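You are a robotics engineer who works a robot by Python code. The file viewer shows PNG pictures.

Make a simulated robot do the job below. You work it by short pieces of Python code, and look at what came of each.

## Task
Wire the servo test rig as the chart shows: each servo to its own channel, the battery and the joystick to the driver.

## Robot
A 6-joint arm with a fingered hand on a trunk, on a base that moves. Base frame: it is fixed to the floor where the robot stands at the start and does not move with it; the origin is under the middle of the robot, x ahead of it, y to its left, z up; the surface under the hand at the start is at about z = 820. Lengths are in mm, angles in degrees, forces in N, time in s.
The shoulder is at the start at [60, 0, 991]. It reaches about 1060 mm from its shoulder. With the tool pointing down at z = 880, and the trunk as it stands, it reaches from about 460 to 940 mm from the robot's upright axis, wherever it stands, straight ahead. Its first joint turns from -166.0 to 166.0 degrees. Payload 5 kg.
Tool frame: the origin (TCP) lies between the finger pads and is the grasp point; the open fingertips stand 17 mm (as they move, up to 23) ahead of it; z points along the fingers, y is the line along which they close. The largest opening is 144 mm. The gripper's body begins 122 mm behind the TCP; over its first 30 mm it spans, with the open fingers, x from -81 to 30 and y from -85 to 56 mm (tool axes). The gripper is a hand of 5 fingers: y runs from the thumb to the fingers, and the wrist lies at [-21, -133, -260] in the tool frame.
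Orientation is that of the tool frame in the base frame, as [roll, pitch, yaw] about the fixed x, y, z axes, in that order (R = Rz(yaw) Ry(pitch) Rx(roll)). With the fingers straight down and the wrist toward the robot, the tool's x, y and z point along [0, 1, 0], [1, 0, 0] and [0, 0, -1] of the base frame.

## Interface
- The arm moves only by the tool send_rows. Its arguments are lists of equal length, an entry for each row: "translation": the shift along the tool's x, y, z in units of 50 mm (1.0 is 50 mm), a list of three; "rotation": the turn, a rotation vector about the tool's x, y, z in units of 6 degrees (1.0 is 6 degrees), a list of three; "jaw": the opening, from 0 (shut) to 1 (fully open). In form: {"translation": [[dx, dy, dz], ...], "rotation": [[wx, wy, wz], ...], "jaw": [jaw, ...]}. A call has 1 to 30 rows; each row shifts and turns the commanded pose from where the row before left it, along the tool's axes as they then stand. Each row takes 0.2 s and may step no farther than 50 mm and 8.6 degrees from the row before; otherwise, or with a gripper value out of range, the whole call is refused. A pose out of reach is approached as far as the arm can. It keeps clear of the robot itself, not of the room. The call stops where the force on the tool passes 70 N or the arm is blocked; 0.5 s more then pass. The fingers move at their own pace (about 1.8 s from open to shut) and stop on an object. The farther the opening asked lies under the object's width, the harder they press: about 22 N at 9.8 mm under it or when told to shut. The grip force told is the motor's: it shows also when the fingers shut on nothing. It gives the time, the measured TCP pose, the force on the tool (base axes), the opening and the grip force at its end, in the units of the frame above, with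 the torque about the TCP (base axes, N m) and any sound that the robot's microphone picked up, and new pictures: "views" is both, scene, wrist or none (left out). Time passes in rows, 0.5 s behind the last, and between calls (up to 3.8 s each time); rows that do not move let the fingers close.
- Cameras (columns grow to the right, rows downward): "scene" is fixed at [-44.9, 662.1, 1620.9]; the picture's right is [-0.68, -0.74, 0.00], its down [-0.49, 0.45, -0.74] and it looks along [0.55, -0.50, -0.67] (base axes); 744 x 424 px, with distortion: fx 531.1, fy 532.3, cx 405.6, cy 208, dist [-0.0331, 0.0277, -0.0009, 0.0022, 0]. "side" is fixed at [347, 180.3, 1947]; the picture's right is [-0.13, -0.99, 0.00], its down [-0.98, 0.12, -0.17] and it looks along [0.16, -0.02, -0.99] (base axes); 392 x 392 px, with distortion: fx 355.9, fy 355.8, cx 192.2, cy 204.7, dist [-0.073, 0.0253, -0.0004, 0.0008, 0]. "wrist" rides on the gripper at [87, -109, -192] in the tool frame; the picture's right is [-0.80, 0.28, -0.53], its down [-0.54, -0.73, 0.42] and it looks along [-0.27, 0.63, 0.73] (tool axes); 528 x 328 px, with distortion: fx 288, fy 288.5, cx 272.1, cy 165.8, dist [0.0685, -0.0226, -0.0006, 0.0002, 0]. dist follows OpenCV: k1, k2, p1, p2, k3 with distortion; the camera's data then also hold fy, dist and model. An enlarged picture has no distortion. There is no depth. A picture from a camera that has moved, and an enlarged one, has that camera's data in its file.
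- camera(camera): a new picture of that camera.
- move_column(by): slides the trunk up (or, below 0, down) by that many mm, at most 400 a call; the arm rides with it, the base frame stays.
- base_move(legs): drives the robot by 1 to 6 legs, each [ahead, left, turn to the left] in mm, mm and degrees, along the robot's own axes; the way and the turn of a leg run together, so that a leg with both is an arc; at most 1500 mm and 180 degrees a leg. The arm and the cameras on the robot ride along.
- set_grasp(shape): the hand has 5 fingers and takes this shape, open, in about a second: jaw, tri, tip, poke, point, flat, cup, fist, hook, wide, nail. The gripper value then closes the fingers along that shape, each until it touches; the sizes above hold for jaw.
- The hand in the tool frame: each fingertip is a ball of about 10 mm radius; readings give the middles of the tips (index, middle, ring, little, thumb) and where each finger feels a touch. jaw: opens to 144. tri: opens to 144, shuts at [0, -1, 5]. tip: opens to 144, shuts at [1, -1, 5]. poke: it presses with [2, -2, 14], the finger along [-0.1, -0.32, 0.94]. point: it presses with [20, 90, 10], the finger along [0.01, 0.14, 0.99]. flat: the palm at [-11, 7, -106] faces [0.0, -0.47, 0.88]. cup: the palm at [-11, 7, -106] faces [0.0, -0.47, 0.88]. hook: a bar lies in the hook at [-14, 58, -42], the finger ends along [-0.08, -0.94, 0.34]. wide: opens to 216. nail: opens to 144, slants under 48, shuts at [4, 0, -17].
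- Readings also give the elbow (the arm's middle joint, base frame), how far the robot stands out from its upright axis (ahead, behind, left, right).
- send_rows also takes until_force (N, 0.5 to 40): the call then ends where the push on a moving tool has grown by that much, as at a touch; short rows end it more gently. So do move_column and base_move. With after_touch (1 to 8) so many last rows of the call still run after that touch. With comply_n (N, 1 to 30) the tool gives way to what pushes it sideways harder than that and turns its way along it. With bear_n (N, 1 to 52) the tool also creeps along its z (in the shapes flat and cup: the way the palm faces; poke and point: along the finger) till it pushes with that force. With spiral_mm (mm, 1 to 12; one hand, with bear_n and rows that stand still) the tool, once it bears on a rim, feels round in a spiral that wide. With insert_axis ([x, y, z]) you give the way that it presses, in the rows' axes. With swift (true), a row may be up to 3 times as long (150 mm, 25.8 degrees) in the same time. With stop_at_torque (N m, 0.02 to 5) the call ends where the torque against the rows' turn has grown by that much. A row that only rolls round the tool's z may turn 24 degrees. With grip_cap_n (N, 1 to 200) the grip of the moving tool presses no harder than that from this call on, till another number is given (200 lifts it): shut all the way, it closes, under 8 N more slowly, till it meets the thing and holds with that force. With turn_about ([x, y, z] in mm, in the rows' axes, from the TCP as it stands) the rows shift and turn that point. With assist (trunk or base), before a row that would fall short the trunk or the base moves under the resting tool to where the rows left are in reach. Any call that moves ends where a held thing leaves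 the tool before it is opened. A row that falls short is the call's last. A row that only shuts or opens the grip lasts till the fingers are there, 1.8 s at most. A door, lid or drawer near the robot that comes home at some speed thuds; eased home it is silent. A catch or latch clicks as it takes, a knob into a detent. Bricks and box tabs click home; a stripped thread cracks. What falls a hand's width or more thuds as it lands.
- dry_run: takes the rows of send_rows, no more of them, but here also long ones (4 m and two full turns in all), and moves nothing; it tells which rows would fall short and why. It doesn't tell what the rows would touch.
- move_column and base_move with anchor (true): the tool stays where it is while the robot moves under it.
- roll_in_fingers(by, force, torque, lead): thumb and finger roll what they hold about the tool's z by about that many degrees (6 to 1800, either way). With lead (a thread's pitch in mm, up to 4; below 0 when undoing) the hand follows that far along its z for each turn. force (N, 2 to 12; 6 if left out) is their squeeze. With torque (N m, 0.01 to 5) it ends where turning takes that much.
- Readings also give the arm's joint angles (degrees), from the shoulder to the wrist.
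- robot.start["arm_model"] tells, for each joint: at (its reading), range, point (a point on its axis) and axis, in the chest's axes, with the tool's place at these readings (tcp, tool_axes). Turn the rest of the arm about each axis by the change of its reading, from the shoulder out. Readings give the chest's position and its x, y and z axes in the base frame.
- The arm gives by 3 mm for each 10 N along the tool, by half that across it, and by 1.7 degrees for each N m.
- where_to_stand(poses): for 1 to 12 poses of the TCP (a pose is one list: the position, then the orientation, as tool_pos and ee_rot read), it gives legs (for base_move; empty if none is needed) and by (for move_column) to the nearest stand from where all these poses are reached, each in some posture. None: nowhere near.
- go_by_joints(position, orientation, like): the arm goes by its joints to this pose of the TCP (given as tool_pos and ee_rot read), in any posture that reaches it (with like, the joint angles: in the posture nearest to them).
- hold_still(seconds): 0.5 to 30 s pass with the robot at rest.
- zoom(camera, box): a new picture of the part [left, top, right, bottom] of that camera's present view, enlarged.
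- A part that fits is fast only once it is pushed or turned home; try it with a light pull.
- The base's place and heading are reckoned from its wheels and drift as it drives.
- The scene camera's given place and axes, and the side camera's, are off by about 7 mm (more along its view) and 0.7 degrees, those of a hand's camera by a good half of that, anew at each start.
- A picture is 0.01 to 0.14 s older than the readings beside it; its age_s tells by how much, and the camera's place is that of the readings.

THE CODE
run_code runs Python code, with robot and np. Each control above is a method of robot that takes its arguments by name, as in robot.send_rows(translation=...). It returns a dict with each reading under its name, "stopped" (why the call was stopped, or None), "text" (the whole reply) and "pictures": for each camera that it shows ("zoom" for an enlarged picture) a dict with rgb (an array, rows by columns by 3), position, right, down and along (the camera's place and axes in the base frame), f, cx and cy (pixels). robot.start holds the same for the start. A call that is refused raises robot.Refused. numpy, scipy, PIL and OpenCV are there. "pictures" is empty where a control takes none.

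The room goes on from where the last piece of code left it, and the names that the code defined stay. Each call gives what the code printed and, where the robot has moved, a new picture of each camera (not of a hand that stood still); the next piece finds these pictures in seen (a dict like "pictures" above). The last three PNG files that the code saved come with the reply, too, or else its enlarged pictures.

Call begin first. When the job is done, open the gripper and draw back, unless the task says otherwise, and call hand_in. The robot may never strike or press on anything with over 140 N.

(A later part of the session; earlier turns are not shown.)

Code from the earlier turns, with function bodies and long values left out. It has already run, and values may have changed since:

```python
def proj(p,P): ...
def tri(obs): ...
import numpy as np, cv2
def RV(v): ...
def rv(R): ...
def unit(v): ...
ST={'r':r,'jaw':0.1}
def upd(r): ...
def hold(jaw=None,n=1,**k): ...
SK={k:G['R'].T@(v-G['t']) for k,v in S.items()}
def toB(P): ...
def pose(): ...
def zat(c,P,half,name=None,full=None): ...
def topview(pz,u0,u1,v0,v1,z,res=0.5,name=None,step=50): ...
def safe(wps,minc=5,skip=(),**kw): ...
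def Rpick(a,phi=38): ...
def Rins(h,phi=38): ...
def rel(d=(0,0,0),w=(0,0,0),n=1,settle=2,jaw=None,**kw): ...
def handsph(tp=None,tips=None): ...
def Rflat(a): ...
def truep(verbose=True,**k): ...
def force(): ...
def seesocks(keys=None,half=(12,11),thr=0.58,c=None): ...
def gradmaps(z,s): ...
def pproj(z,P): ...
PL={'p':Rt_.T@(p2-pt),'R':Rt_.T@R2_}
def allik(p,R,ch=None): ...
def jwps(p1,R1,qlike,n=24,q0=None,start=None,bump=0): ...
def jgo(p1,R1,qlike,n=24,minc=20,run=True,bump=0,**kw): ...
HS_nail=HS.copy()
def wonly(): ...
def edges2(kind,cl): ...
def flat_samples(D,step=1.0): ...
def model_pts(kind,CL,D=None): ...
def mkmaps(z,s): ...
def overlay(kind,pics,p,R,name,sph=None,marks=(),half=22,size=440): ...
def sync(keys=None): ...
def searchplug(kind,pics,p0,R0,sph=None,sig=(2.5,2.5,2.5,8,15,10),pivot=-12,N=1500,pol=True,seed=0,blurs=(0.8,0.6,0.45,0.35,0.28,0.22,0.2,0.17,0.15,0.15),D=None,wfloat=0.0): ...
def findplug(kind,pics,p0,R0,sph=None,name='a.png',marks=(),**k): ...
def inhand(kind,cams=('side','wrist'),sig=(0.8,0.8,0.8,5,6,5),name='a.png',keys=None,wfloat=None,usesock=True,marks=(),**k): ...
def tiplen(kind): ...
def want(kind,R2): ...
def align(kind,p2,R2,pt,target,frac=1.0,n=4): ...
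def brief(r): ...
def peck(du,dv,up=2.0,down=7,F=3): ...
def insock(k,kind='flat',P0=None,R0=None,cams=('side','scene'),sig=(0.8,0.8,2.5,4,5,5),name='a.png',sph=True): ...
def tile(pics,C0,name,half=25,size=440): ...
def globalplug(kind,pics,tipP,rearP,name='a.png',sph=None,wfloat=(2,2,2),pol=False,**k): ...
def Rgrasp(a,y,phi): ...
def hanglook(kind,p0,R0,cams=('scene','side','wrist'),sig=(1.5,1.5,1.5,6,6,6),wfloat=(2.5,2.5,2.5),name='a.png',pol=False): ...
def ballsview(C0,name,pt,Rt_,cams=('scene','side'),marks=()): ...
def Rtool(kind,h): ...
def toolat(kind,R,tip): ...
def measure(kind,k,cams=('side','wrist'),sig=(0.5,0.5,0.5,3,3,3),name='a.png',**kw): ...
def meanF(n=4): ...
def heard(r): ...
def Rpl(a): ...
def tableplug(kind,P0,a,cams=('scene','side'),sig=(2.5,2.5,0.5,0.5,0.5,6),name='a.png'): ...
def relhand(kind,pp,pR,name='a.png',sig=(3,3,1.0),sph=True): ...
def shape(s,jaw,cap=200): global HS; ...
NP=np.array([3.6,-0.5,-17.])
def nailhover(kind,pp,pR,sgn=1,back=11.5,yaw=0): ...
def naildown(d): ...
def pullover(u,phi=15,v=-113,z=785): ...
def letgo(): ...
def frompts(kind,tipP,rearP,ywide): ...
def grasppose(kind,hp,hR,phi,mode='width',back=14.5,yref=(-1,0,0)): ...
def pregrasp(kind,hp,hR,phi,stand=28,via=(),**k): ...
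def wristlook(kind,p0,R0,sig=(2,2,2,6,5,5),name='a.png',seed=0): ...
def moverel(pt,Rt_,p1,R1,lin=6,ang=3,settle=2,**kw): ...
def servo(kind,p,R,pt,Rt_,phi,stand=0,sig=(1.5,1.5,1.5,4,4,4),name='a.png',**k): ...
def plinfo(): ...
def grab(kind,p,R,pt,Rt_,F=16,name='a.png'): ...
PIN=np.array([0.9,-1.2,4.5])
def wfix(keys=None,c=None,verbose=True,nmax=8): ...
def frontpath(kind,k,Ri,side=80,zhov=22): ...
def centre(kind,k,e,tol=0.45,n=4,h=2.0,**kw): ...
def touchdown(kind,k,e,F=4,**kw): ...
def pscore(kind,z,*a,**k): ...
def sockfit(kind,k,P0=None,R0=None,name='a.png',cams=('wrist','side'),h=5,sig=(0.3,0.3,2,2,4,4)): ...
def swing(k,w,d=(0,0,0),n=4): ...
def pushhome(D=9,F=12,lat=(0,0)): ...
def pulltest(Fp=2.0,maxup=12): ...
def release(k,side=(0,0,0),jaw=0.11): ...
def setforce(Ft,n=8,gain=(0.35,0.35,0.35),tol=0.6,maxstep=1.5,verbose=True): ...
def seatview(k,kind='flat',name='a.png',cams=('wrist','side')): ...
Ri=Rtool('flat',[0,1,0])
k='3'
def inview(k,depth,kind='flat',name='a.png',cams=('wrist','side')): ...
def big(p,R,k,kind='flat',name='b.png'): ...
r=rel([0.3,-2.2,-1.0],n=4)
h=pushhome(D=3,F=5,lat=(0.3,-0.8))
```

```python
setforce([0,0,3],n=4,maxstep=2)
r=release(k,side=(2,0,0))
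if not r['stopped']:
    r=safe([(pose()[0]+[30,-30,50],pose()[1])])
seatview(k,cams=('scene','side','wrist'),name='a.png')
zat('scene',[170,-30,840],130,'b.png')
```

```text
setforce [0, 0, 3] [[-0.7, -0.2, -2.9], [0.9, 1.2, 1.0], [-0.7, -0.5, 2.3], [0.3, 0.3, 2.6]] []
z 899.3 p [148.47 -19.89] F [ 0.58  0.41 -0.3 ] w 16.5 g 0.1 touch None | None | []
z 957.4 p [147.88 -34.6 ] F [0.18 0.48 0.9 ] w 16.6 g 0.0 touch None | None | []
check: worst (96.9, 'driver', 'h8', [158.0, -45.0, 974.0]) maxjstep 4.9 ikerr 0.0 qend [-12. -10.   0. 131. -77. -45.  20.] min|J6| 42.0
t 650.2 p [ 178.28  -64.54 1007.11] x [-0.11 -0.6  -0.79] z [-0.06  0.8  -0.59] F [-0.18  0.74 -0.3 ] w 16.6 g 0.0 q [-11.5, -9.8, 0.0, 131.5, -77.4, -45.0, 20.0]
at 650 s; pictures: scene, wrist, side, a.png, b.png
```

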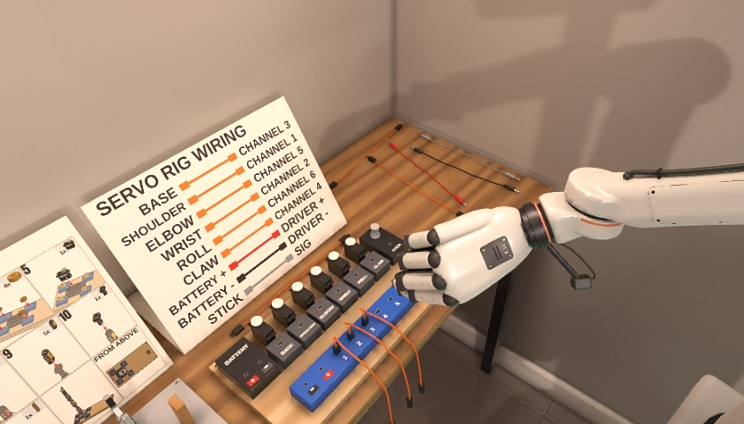

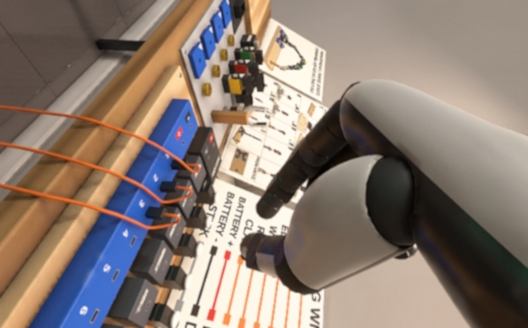

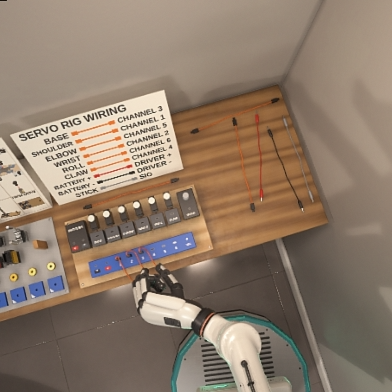

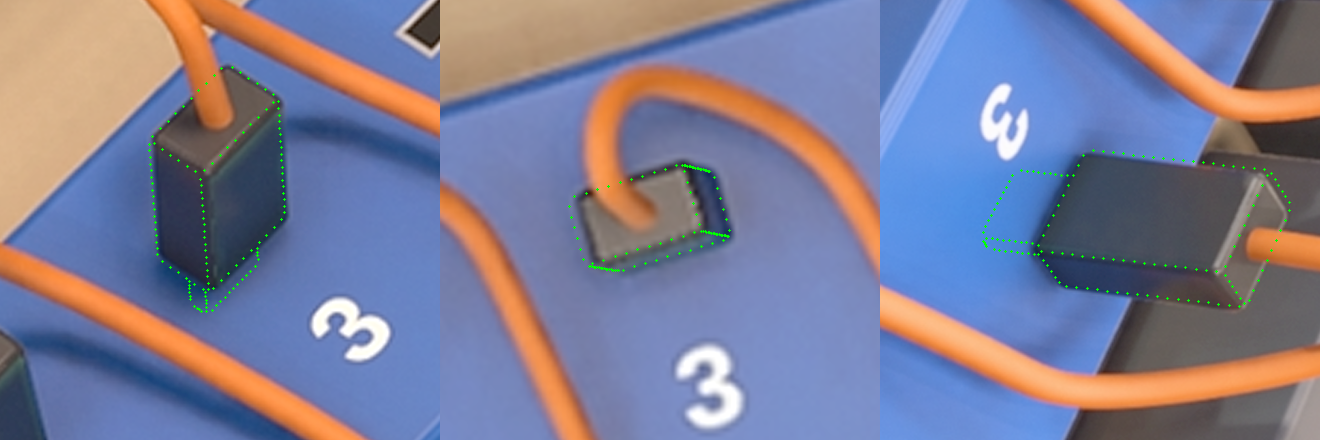

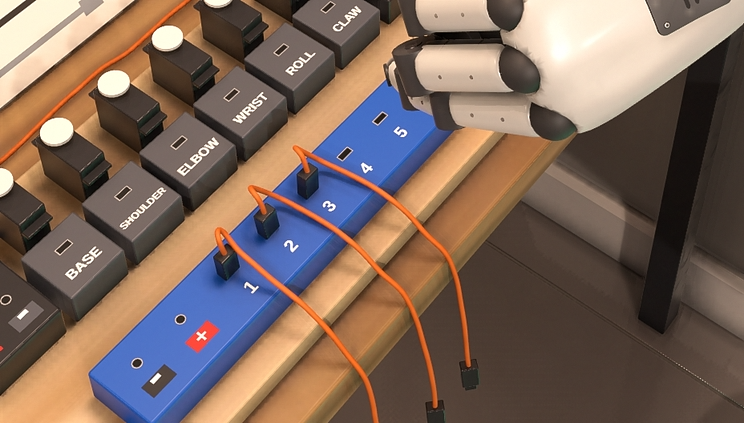

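```python
low=[(i,HS_nail[i].round(1).tolist()) for i in range(len(HS_nail)) if HS_nail[i,2]+HS_nail[i,3]>-25]
print(low)
pp,pR=tableplug('flat',[517.3,31.8],[-0.1,-1],name='b.png')
z=zat('side',[590,80,820],170);topview(z,450,740,-60,200,822,res=0.35,name='c.png',step=25)
```

```text
[(0, [5.0, 12.0, -15.5, 9.8]), (1, [5.0, 22.0, -22.0, 10.0]), (2, [5.0, 34.0, -30.0, 12.0]), (8, [3.0, -15.5, -18.0, 11.0]), (9, [3.0, -31.0, -17.5, 11.0]), (10, [4.0, -48.0, -17.0, 13.0])]
plug [518.46  32.06 822.06] d [ 1.16  0.26 -0.74] hand off [0. 0. 0.] score 0.37 axis [-0.12 -0.99  0.01] wide [ 0.99 -0.12 -0.01]
at 650 s; pictures: b.png, c.png
```

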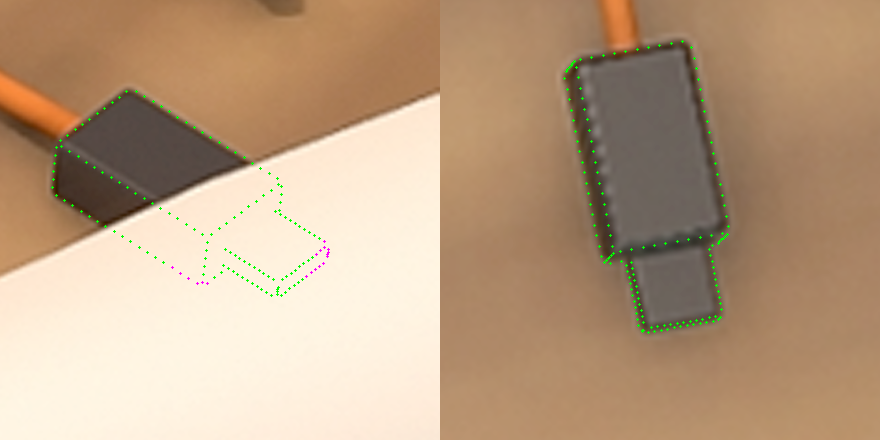

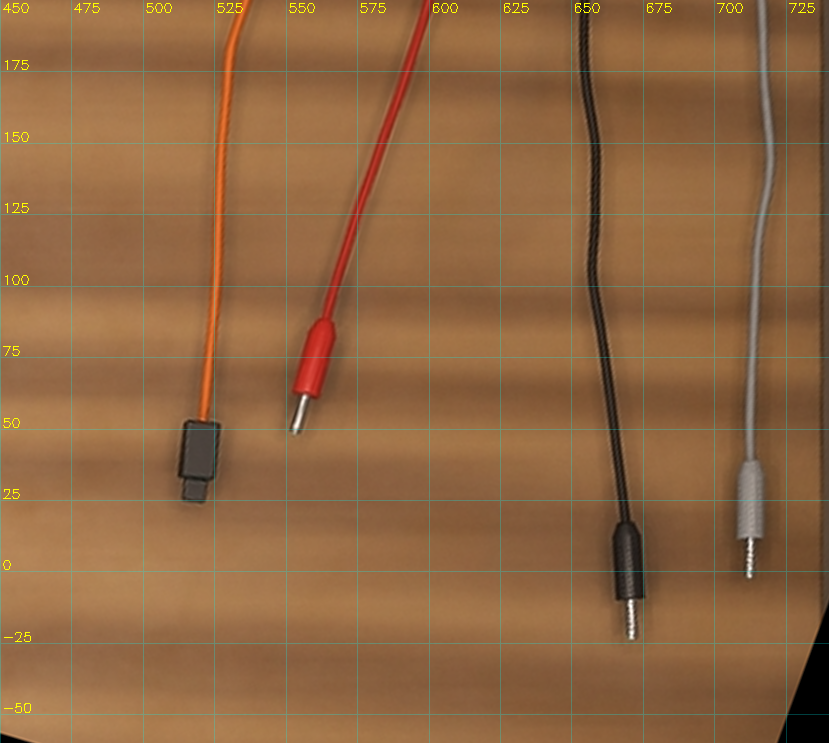

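```python
def nailhover(kind,pp,pR,sgn=1,back=11.5,yaw=0):
    Rn=RV([0,0,yaw])@Rpick(sgn*pR[:,0]*[1,1,0],0);tgt=pp-back*pR[:,0];tgt[2]=819.3+12.5
    p,R=pose();wps=[]
    if p[2]<850: wps.append((np.r_[p[:2],850],R))
    r=safe(wps+[(tgt+[0,0,35]-Rn@NP,Rn),(tgt+[0,0,9]-Rn@NP,Rn)],lin=15)
    if r is None: raise Exception('hover not run')
    pt,Rt_=relhand(kind,pp,pR);d=tgt-(pt+Rt_@NP);print('to go',d);return d
pp=np.array([518.2,32.0,822.8]);pR=Rflat([-0.11,-0.99,0])
Rn=RV([0,0,-6])@Rpick(pR[:,0],0)
shape('nail',0.16)
r=safe([([350,-60,1030],RV(rv(Rn@pose()[1].T)*0.5)@pose()[1]),([518,40,930],Rn)])
d=nailhover('flat',pp,pR,back=10,yaw=-6)
zat('wrist',pp+[20,10,0],55,'c.png')
```

```text
check: worst (20.6, 'wallR', 'h37', [518.0, 40.0, 930.0]) maxjstep 12.4 ikerr 0.0 qend [  16.   52.    0.   41. -105. -117.  116.] min|J6| 48.0
t 657.9 p [516.49  40.69 929.91] x [-0.21 -0.98 -0.  ] z [-0.  0. -1.] F [-1.15  0.4   0.5 ] w 22.4 g 0.1 q [16.0, 51.6, 0.0, 42.0, -104.7, -116.8, 115.7] 
check: worst (7.8, 'table', 'h10', [520.0, 46.0, 824.0]) maxjstep 2.9 ikerr 0.0 qend [  16.   56.    0.   50. -112. -103.  102.] min|J6| 103.0
t 659.9 p [521.07  46.09 820.81] x [-0.21 -0.98  0.  ] z [-0.01 -0.   -1.  ] F [ 0.61 -0.    0.1 ] w 22.4 g 0.0 q [16.0, 56.3, 0.0, 49.0, -111.4, -103.8, 102.3] 
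plug [518.32  31.34 822.09] d [ 0.12 -0.66 -0.71] hand off [0. 0. 0.] score 0.3 axis [-0.12 -0.99 -0.  ] wide [ 0.99 -0.12  0.01]
true tool [520.58  47.38 820.79] minus reading [-0.49  1.29 -0.02]
to go [-1.03 -1.85 -6.  ]
at 660 s; pictures: scene, wrist, side, a.png, c.png
```

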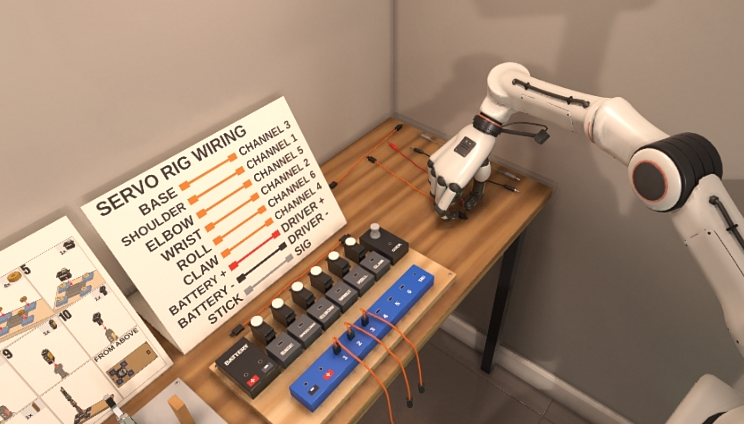

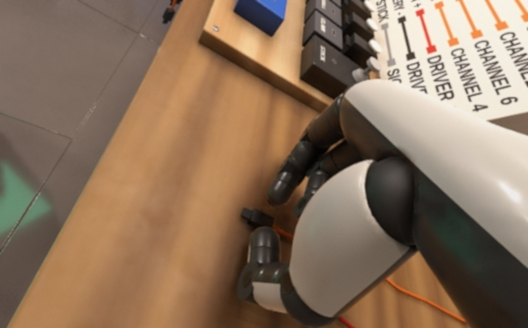

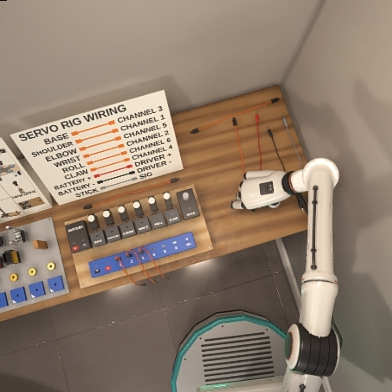

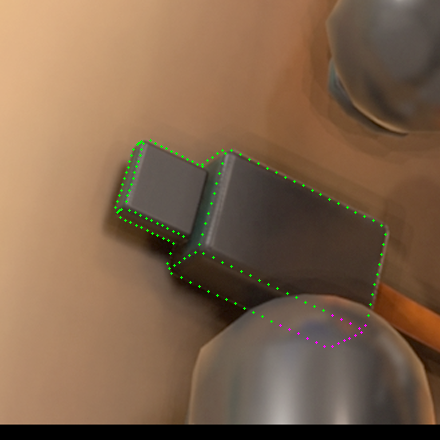

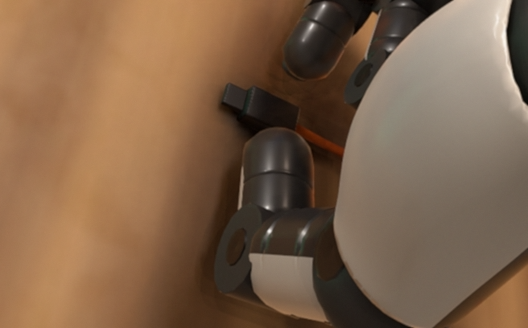

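```python
r=naildown(d)
zat('wrist',pose()[0]+[0,-5,10],35,'b.png')
t=r['touch']
if t and t[0] and t[4] and r['width']>3:
    r=pullover(490)
    if r and not r['stopped']:
        zat('wrist',pose()[0],45,'c.png')
        letgo()
        C0=np.array([487,-118,776.]);pics=[zat(c,C0,35) for c in('scene','side','wrist')]
        pxf=tile(pics,C0,'a.png',half=30)
```

```text
z 812.6 p [519.86  43.76] F [0.43 0.13 0.3 ] w 23.6 g 0.0 touch [[9.1, 17.5, -5.0], None, None, None, None] | stopped in row 11: the force on the tool changed by as much as was asked; the commanded pose now lies on the row's line, as far along as the tool got | []
z 812.1 p [519.94  44.26] F [0.12 0.08 2.2 ] w 7.4 g 5.5 touch [[3.6, 4.3, -10.2], None, None, None, [3.8, -6.9, -13.7]] | None | ['mean force: [-0.02, -0.23, 2.77]']
z 827.4 p [520.86  42.48] F [-0.57  0.2  -0.5 ] w 6.6 g 4.7 touch [[2.7, 5.4, -12.1], None, None, None, [3.9, -7.4, -12.6]] | None | ['mean force: [-0.12, 0.01, -0.01]']
check: worst (11.7, 'table', 'h10', [515.0, 21.0, 828.0]) maxjstep 10.0 ikerr 0.0 qend [ 38.  35.   0. 129. -61. -92. -37.] min|J6| 72.0
t 674.4 p [ 489.66 -102.95  786.11] x [ 0.   -0.26 -0.97] z [ 0.    0.97 -0.26] F [ 0.58  1.02 -0.1 ] w 5.3 g 5.2 q [37.2, 34.9, 0.0, 129.2, -60.9, -92.1, -37.5]
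at 683 s; pictures: scene, wrist, side, b.png, c.png, a.png
```

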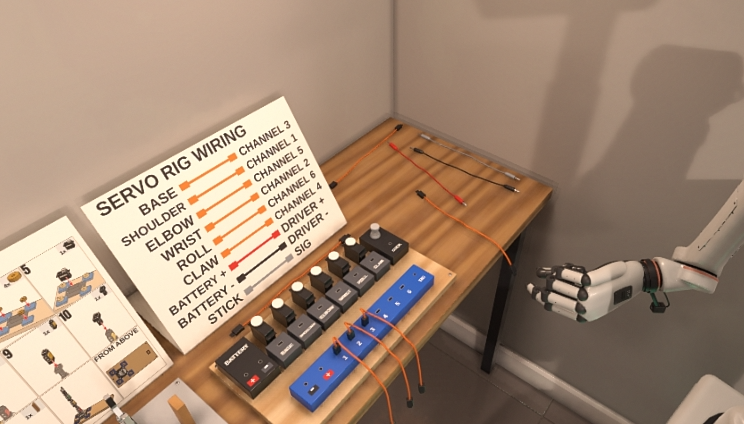

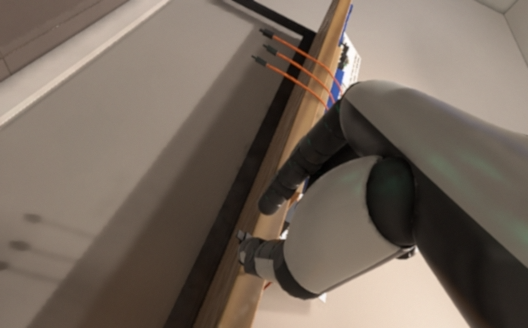

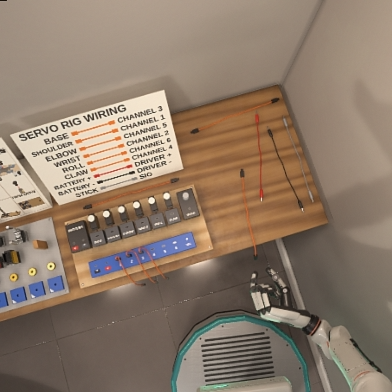

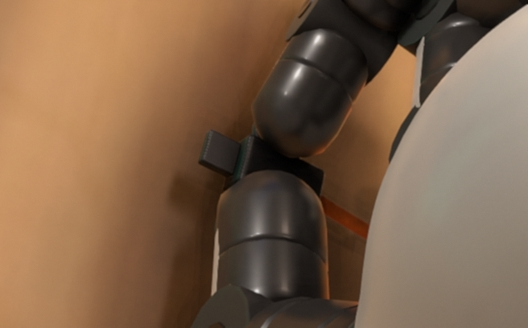

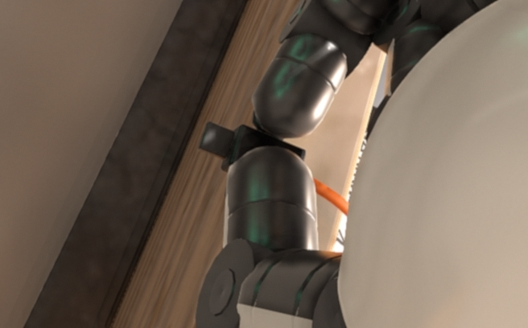

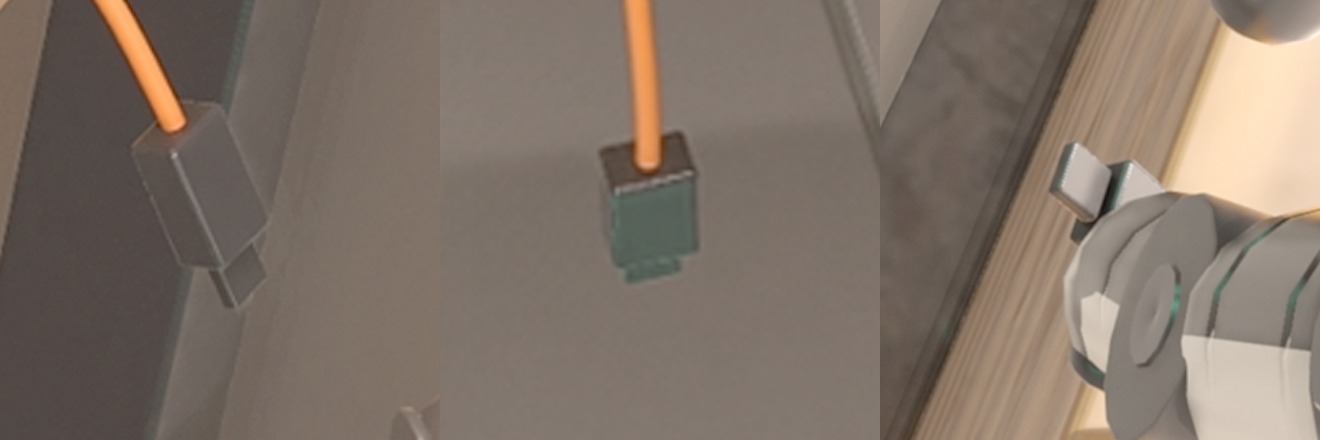

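```python
def locate(kind,rearpx,tippx,ywide=(1,0,0),name='b.png',sig=(1,1,1,8,4,4),use=None):
    rear=tri([pxf(*a) for a in rearpx]);tip=tri([pxf(*a) for a in tippx]);print(rear,tip,np.linalg.norm(rear[0]-tip[0]))
    hp,hR=frompts(kind,tip[0],rear[0],ywide)
    return findplug(kind,pics if use is None else [pics[i] for i in use],hp,hR,handsph(),sig=sig,wfloat=np.array([2.5,2.5,2.5]),pol=False,name=name)
def approach(kind,hp,hR,phi,back=15.5,**kw):
    pg,Rg_=pregrasp(kind,hp,hR,phi,back=back,**kw)
    if np.linalg.norm(pose()[0]-(pg-28*Rg_[:,2]))>8: raise Exception('not at pregrasp')
    kw.pop('via',None)
    p,R,pt,Rt_=wristlook(kind,hp,hR,sig=(2,2,2,2,2,2),name='c.png')
    p,R,pt,Rt_=servo(kind,p,R,pt,Rt_,phi,stand=12,sig=(1.2,1.2,1.2,2,2,2),name='c.png',back=back,**kw)
    p,R,pt,Rt_=servo(kind,p,R,pt,Rt_,phi,stand=0,sig=(1.0,1.0,1.0,2,2,2),name='a.png',back=back,**kw)
    return p,R,pt,Rt_
hp,hR=locate('flat',[(175,127),(648,163)],[(248,290),(654,276)])
p,R,pt,Rt_=approach('flat',hp,hR,34)
```

```text
(array([ 485.34, -109.69,  790.68]), [0.14, 0.14]) (array([ 484.99, -125.02,  768.3 ]), [0.25, 0.25]) 27.12304255827659
plug [ 485.18 -120.12  773.93] d [ 0.09  0.49 -0.81] hand off [ 0.47 -0.27 -0.44] score 0.3 axis [-0.02 -0.56 -0.83] wide [ 1.   -0.08  0.03]
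grasp clearance [(20.9, 'table', 'h8'), (71.3, 'wallR', 'h37')]
check: worst (30.4, 'table', 'h0', [482.0, -123.0, 817.0]) maxjstep 11.5 ikerr 0.0 qend [  23.   18.    0.  114. -112.  -71.   44.] min|J6| 69.0
t 686.0 p [ 482.43 -122.71  816.71] x [-0.06 -0.93 -0.37] z [ 0.06  0.37 -0.93] F [-0.44 -0.23 -0.9 ] w 22.8 g 0.1 q [23.1, 17.8, 0.0, 113.7, -112.4, -70.9, 44.1] 
plug [ 483.13 -119.11  773.12] d [-2.05  1.01 -0.81] hand off [0. 0. 0.] score 0.56 axis [-0.01 -0.56 -0.83] wide [ 0.98 -0.16  0.1 ]
plug [ 483.36 -118.76  771.34] d [ 1.41  0.29 -0.69] hand off [0. 0. 0.] score 0.53 axis [-0.   -0.58 -0.81] wide [ 0.98 -0.15  0.1 ]
== residual [-0.5  -1.09 13.33] [ 0.26  1.55 -0.53]
plug [ 485.06 -117.79  772.8 ] d [ 0.59 -0.25  0.06] hand off [0. 0. 0.] score 0.62 axis [-0.   -0.59 -0.81] wide [ 0.98 -0.16  0.11]
== residual [-0.02 -0.6   0.13] [0.34 0.69 0.22]
at 688 s; pictures: scene, wrist, side, b.png, c.png, a.png
```

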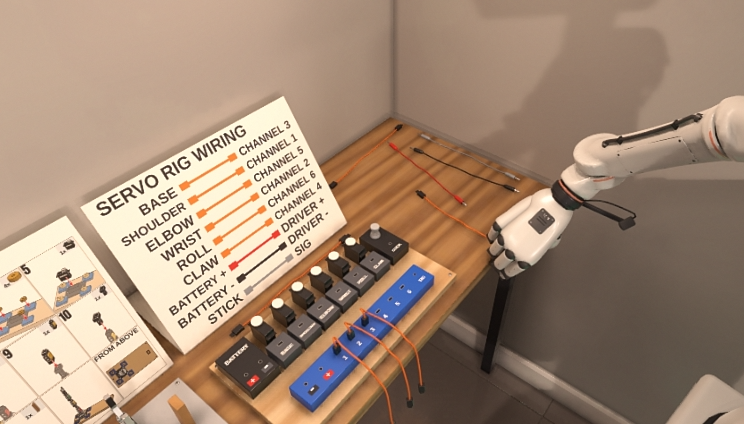

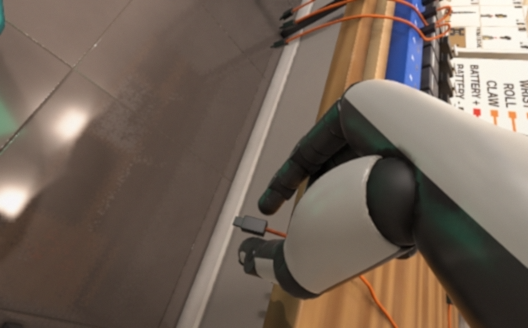

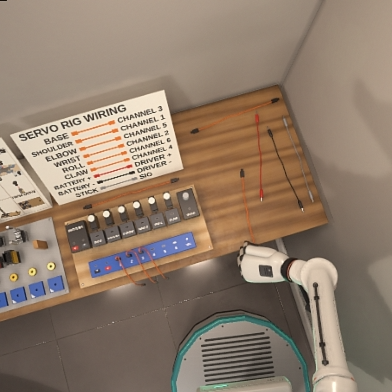

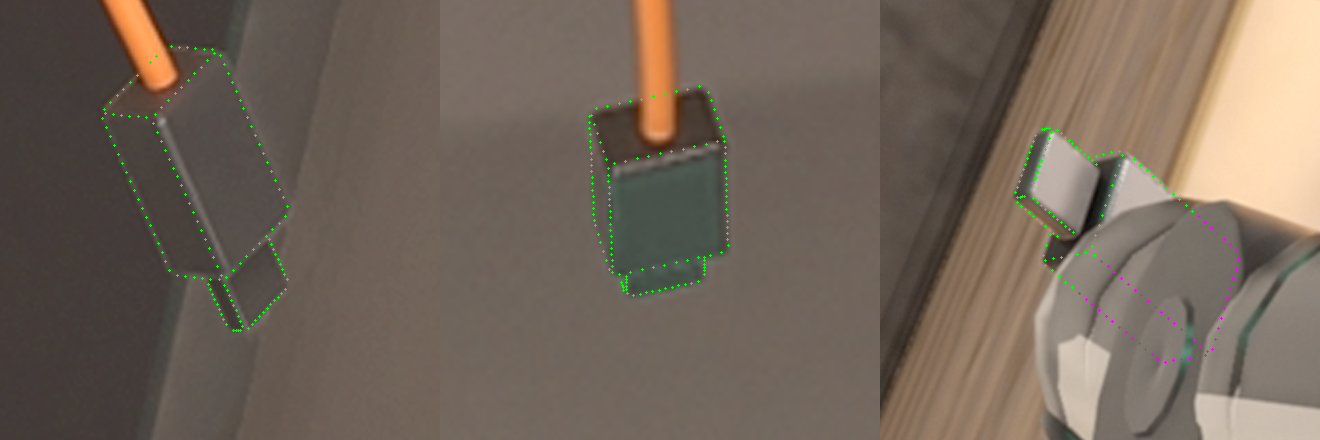

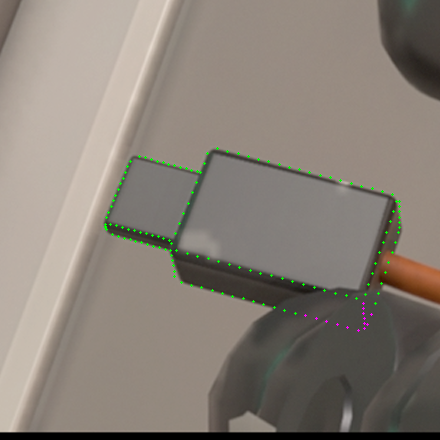

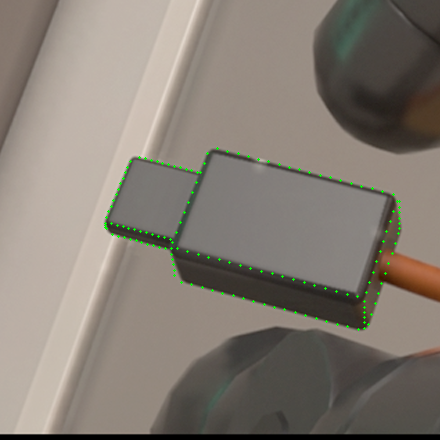

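```python
grab('flat',p,R,pt,Rt_,F=16,name='b.png')
def gripok():
    t=ST['r']['touch'];return bool(t and t[0] and t[4])
def carry(kind,k,side=90):
    global Ri
    p,R=pose();Ri=Rtool(kind,[0,1,0]);print('Ri off',rv(Ri@Rins([0,1,0],34).T))
    r=safe([(p+[0,-5,60],R),([p[0]-5,-90,1000],R),([p[0]-10,-90,1130],Ri)],lin=20)
    if r is None or r['stopped'] or not gripok(): raise Exception('lift')
    hold(n=4);wps,hov=frontpath(kind,k,Ri,side=side)
    r=safe(wps[:2],lin=20)
    if r is None or r['stopped']: raise Exception('front')
    hold(n=2);zat('scene',[SK[k][0]+50,-80,830],170,'b.png')
    r=safe(wps[2:]+[(hov+[12,0,5],Ri)],lin=10)
    if r is None or r['stopped']: raise Exception('hover')
if gripok() and abs(PL['R'][1,0])<0.3:
    k='4';carry('flat',k)
    p,R,pt,e=measure('flat',k,sig=(0.7,0.7,0.7,4,5,4),name='c.png')
    align('flat',p,R,pt,SK[k]+[0,0,8])
    p,R,pt,e=measure('flat',k,wfloat=(0.05,0.05,0.05),name='c.png');big(p,R,k,name='a.png')
```

```text
z 791.4 p [ 482.87 -112.44] F [-0.15 -0.28  0.4 ] w 2.9 g 5.1 touch [[1.8, 5.7, 5.0], None, None, None, [0.1, -6.0, 3.4]] | None | ['mean force: [-0.03, 0.05, 0.16]']
z 791.4 p [ 482.87 -112.44] F [-0.25  0.35  0.  ] w 3.4 g 15.9 touch [[1.7, 6.4, 4.6], None, None, None, [-0.6, -6.3, 4.2]] | None | ['mean force: [-0.19, 0.06, 0.32]']
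[1.9, 9.8, 4.8] [0.2, -10.1, 4.4]
plug [ 484.14 -118.32  774.15] d [-0.31 -1.08  0.48] hand off [0. 0. 0.] score 0.61 axis [ 0.12 -0.61 -0.78] wide [ 0.95 -0.15  0.26]
in tool [13.89 -1.12 11.61] axis [ 0.83 -0.13  0.54] phi 33.2 wide [-0.06 -0.99 -0.15] pinch in plug [-14.62   1.9   -1.33]
Ri off [0.48 7.54 5.01]
check: worst (20.9, 'table', 'h0', [483.0, -114.0, 811.0]) maxjstep 6.0 ikerr 0.0 qend [  33.    0.    0.  105.  -78. -105.   45.] min|J6| 63.0
t 695.3 p [ 472.63  -89.8  1131.31] x [-0.06 -0.55 -0.83] z [-0.14  0.83 -0.54] F [0.35 0.25 0.1 ] w 3.3 g 15.9 q [32.8, 0.2, 0.0, 104.9, -77.7, -104.3, 45.0] 
check: worst (52.8, 'wallR', 'h37', [451.0, -94.0, 1130.0]) maxjstep 4.9 ikerr 0.0 qend [  9.  -6.   0. 144. -69. -71.   3.] min|J6| 71.0
t 702.7 p [ 268.64 -133.72  922.71] x [-0.06 -0.55 -0.83] z [-0.15  0.83 -0.54] F [ 0.3  -0.05 -0.5 ] w 3.3 g 15.8 q [9.5, -5.9, 0.0, 144.3, -69.1, -71.6, 2.4] 
check: worst (37.8, 'driver', 'h8', [221.0, -31.0, 915.0]) maxjstep 3.2 ikerr 0.0 qend [ -6.  11.   0. 125. -62. -58.  -1.] min|J6| 58.0
t 710.6 p [193.23   0.47 915.81] x [-0.06 -0.56 -0.83] z [-0.15  0.82 -0.55] F [-0.16  0.23 -0.5 ] w 3.3 g 16.4 q [-6.4, 11.7, 0.0, 124.6, -62.3, -58.5, -0.3] 
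wfix ['6', '5', '4', 'ROLL', 'WRIST', 'ELBOW', 'D-', 'BASE', 'B-'] of 11 [ 0.46 -0.97  0.63 -0.03 -0.18 -0.06]
true [192.57   2.31 915.87] minus reading [-0.65  1.83  0.06] [-0.08 -0.17 -0.17]
plug [191.33   3.94 898.12] d [ 0.22 -0.23  0.23] hand off [ 0.02 -0.16  0.06] score 0.35 axis [ 0.04 -0.05 -1.  ] wide [ 1.   -0.04  0.05]
in tool [13.77 -1.29 11.42] axis [ 0.85 -0.17  0.5 ] phi 30.5 wide [-0.08 -0.98 -0.21] w 3.3 g 16.4
== tip [12.23  3.53 27.91] skew [2.78 2.57 2.51]
align d [-11.    -4.7  -20.08] w [2.78 2.57 2.51]
wfix ['6', '5', '4', 'ROLL'] of 4 [ 0.5  -0.21  0.32  0.01 -0.09 -0.03]
true [182.1   -2.17 894.87] minus reading [ 0.2   1.91 -0.14] [-0.11 -0.19 -0.19]
plug [179.82   0.6  876.86] d [-0.21  0.16 -0.39] hand off [-0.01  0.01  0.03] score 0.31 axis [ 0.01 -0.01 -1.  ] wide [1.   0.   0.01]
in tool [14.06 -1.18 11.79] axis [ 0.85 -0.17  0.49] phi 30.0 wide [-0.08 -0.98 -0.2 ] w 3.3 g 15.8
== tip [0.43 0.53 6.63] skew [ 0.4   0.34 -0.27]
at 712 s; pictures: scene, wrist, side, b.png, c.png, a.png
```

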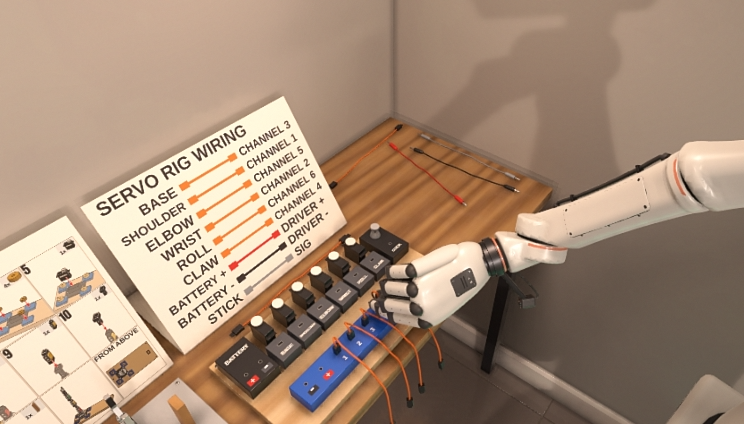

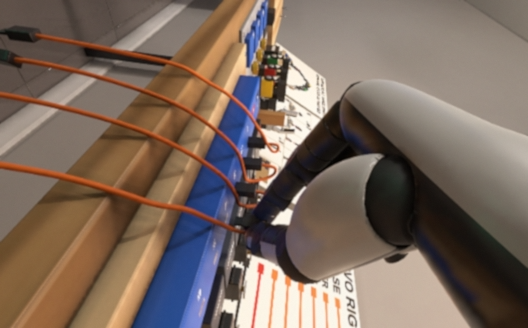

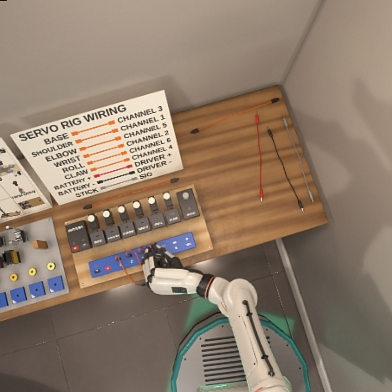

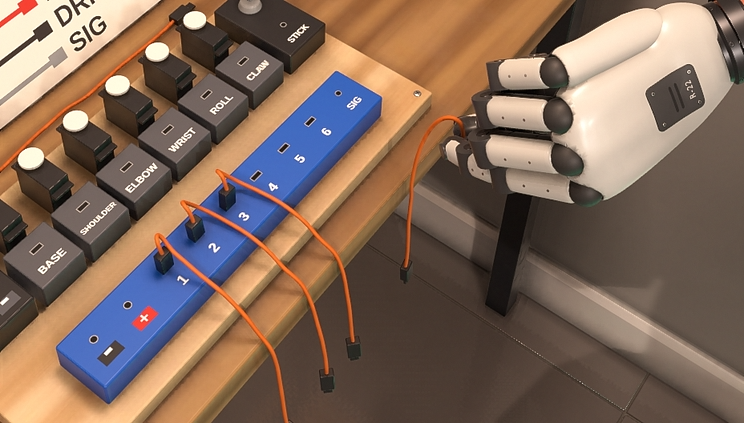

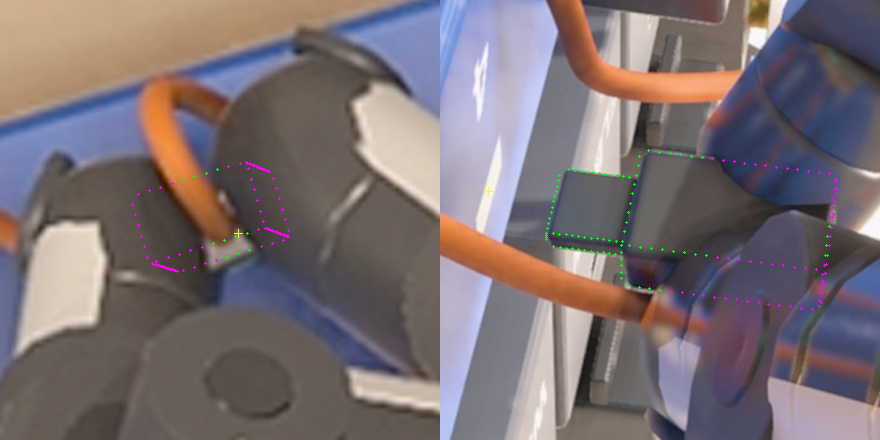

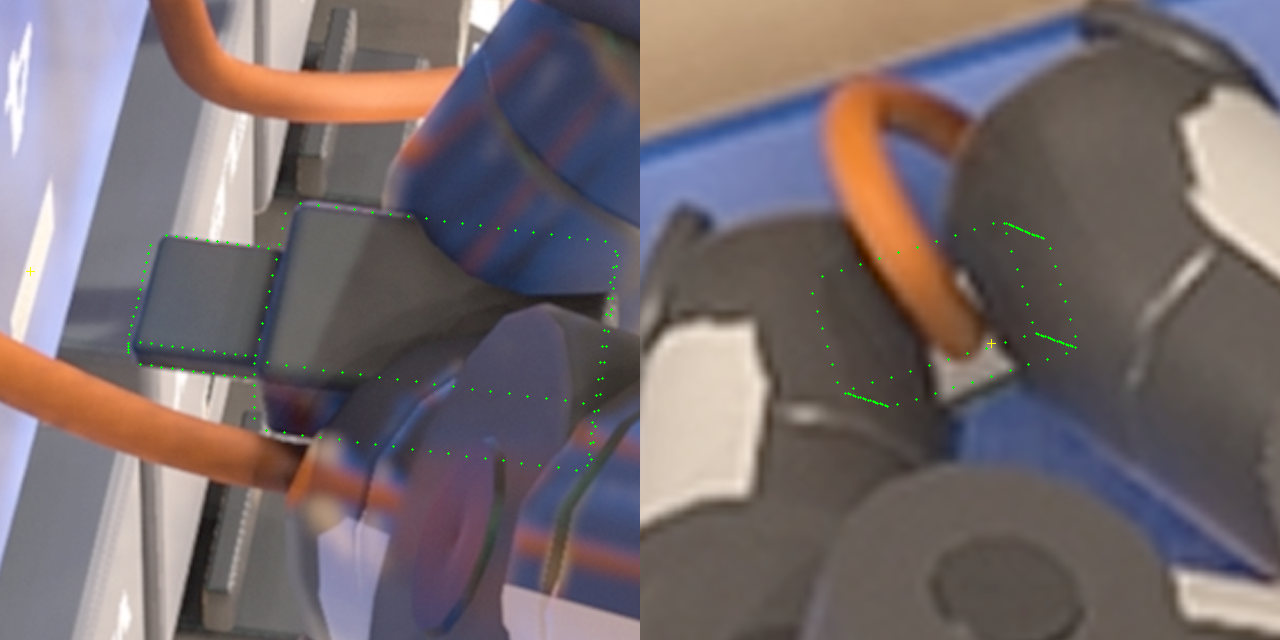

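```python
def topfit(kind,k,p,R,sidepx,name='a.png',half=19,size=640,sigr=(4,3,3),L=None):
    """sidepx: centre of plug's rear face in the right tile of big()"""
    L=L or (20 if kind=='flat' else 27)
    pt,Rt_,cw=truep(verbose=False);zw=cw(zat('wrist',p-3*R[:,0],18));zs=zat('side',p-10*R[:,0],16)
    c=proj(zs,p-3*R[:,0])[0];sc_=zs['f']/((p-zs['position'])@zs['along']);kk=size/(2*half*sc_)
    q=(np.array([sidepx[0]-size,sidepx[1]])-size/2)/kk+c
    top,err=tri([(zs,*q),(zw,*proj(zw,p-L*R[:,0])[0])]);print('top',top-SK[k],err,'shift',top-(p-L*R[:,0]))
    a=unit(p+tiplen(kind)*R[:,0]+0.5*(top-(p-L*R[:,0]))-top);y=unit(R[:,1]-a*(a@R[:,1]));R0=np.stack([a,y,np.cross(a,y)],1)
    p2,R2=findplug(kind,[zw],top+L*a,R0,handsph((pt,Rt_)),sig=(0.12,0.12,0.2)+tuple(sigr),pivot=-L,name=None)
    PL.update(p=Rt_.T@(p2-pt),R=Rt_.T@R2);plinfo();e=p2+tiplen(kind)*R2[:,0]-SK[k];print('== tip',e,'skew',rv(want(kind,R2)))
    overlay(kind,[zw,zs],p2,R2,name,half=half,size=size,marks=[SK[k]]);return p2,R2,pt,e
p,R,pt,e=topfit('flat',k,p,R,(962,334))
```

```text
top [ 1.99 -1.51 34.48] [0.08, 0.08] shift [ 1.73 -2.23  0.05]
plug [180.02   0.52 876.95] d [-0.92  1.35  0.03] hand off [0. 0. 0.] score 0.38 axis [-0.07  0.1  -0.99] wide [ 1.   -0.01 -0.08]
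in tool [14.04 -1.32 11.7 ] axis [ 0.79 -0.11  0.6 ] phi 37.0 wide [-0.   -0.98 -0.18] pinch in plug [-14.76   1.19  -2.33]
== tip [-0.    1.31  6.79] skew [-5.92 -4.29  0.99]
at 712 s; pictures: a.png
```

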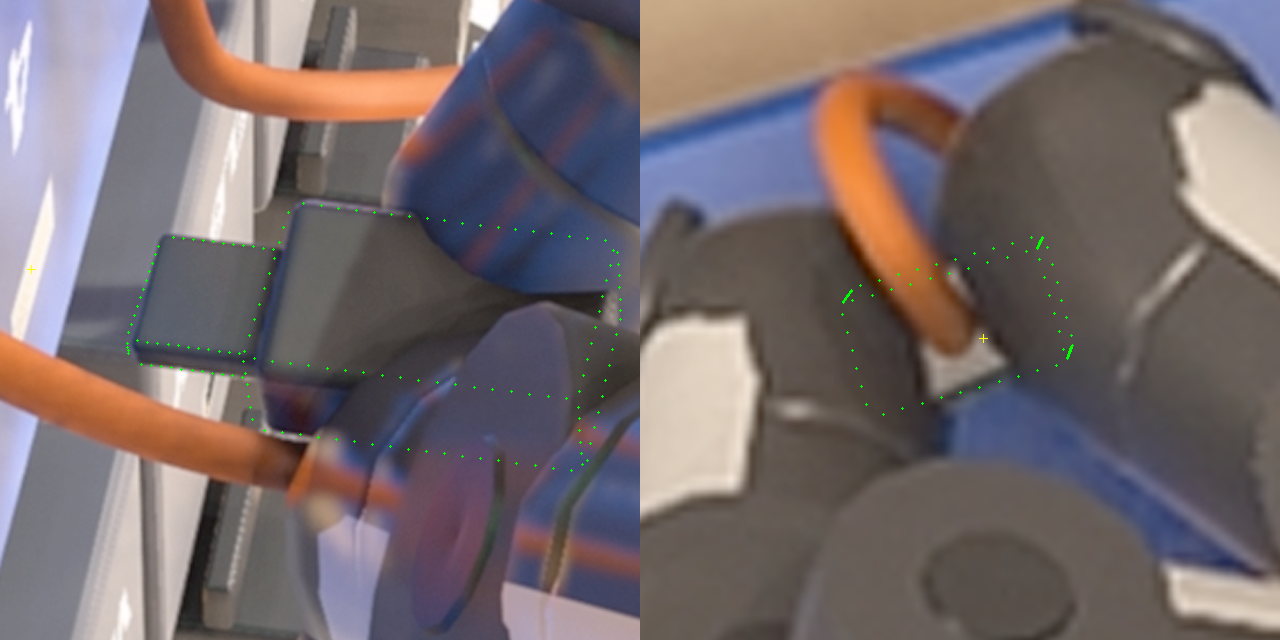

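```python
def turnto(k,pt,tip,w,target):
    dR=RV(w);pr,Rr=pose();d=(SK[k]+np.array(target))+dR@(pt-tip)-pt
    return moverel(pr,Rr,pr+d,dR@Rr,lin=1.5,ang=1.5)
turnto(k,pt,SK[k]+[0.3,0.8,6.75],[-4.8,-3.6,-3],[0,0,4])
rel([0,0,-2.5],n=3)
inview(k,-1.2,name='a.png')
```

```text
pinch rel socket [ 1.41  1.43 25.23] n 6
at 715 s; pictures: scene, wrist, side, a.png
```

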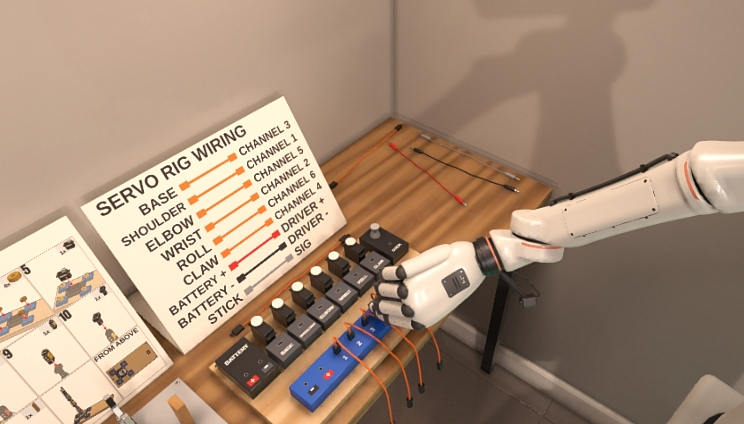

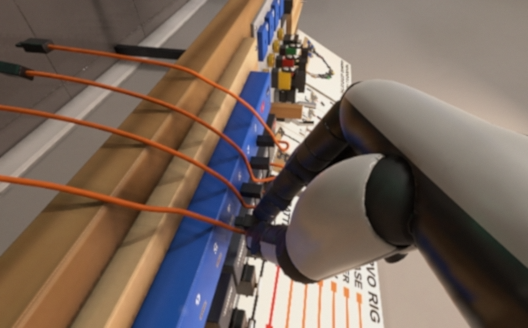

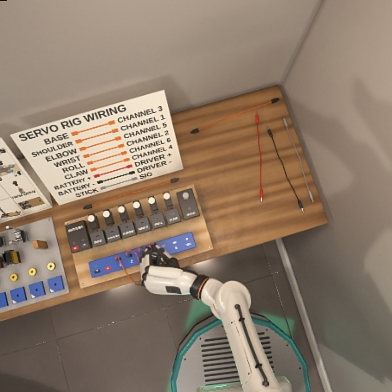

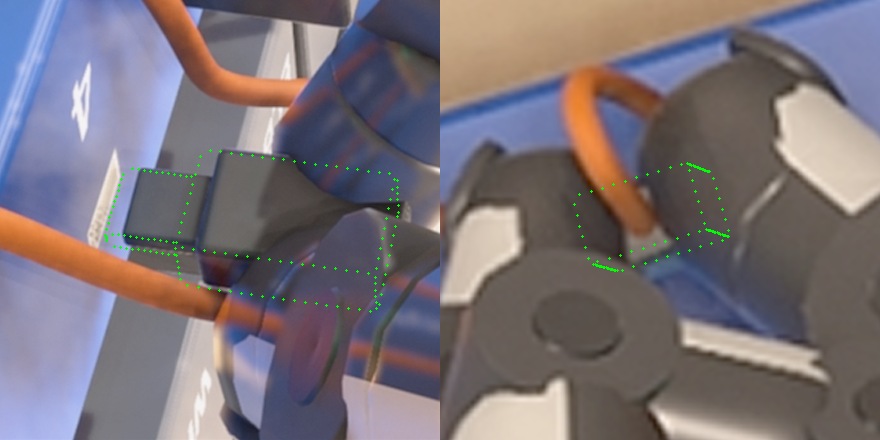

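```python
def pinch(k):
    pt,Rt_,cw=truep(verbose=False)
    if cw.n<3: raise Exception('few sockets')
    return pt+Rt_@PIN-SK[k]
def pinchto(k,T,tol=(0.3,0.3,0.45),n=6,gain=0.7):
    log=[]
    for i in range(n):
        c=pinch(k);e=np.array(T)-c;log.append(c.round(2).tolist())
        if (abs(e)<tol).all(): break
        rel(e*gain*(abs(e)>np.array(tol)*0.5),n=max(1,int(np.linalg.norm(e))))
    print('pinchto',log);return c
pinchto(k,[1.45,2.3,22.8])
inview(k,-0.6,name='a.png');print(meanF())
```

```text
pinchto [[1.41, 1.42, 25.23], [1.97, 1.82, 23.61], [1.41, 2.81, 23.49], [0.67, 2.21, 22.58], [1.49, 2.89, 22.53], [2.17, 2.12, 22.76]]
pinch rel socket [ 1.46  1.71 22.66] n 5
[ 0.19 -0.06 -0.02]
at 720 s; pictures: scene, wrist, side, a.png
```

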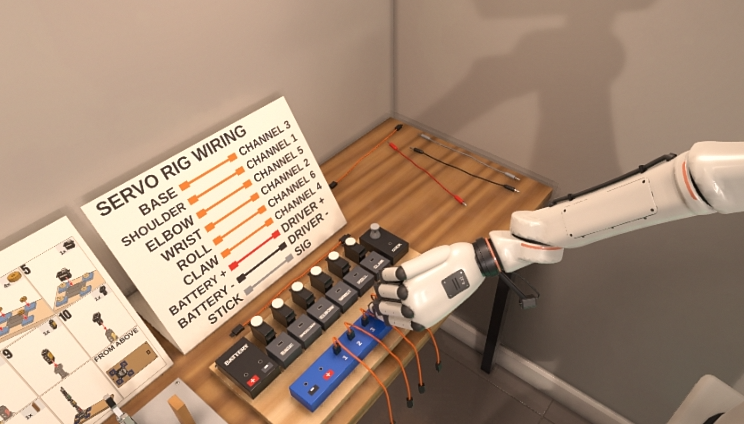

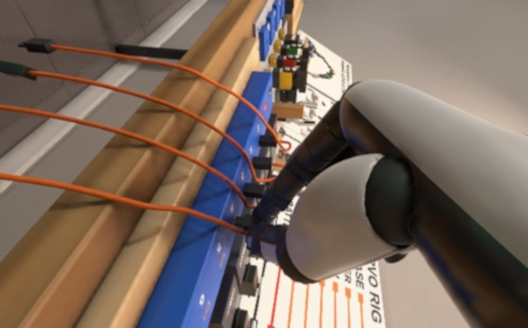

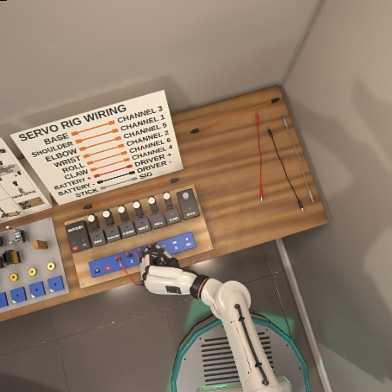

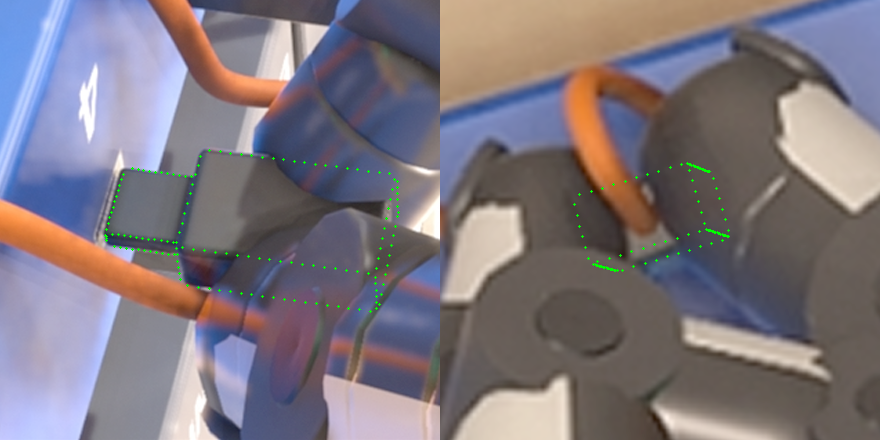

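```python
def pushrows(D,F,first=(0,0),lat=(0,0),step=0.5):
    p,R=pose();n=int(D/step);rows=[np.array([first[0],first[1],-0.2])]+[np.array([lat[0]/n,lat[1]/n,-step])]*n
    r=upd(robot.send_rows(translation=[(R.T@d/50).tolist() for d in rows],rotation=[[0,0,0]]*len(rows),jaw=[ST['jaw']]*len(rows),until_force=F))
    h=heard(r);s=r['stopped'];F_=meanF(3);h+=heard(ST['r']);print('push',(s or '')[:20],h,F_);return h,F_
pushrows(6,7,first=(0,0.5))
inview(k,2.5,name='a.png')
```

```text
push  [] [-1.16  0.79  6.9 ]
pinch rel socket [ 1.31  2.5  19.22] n 5
at 723 s; pictures: scene, wrist, side, a.png
```

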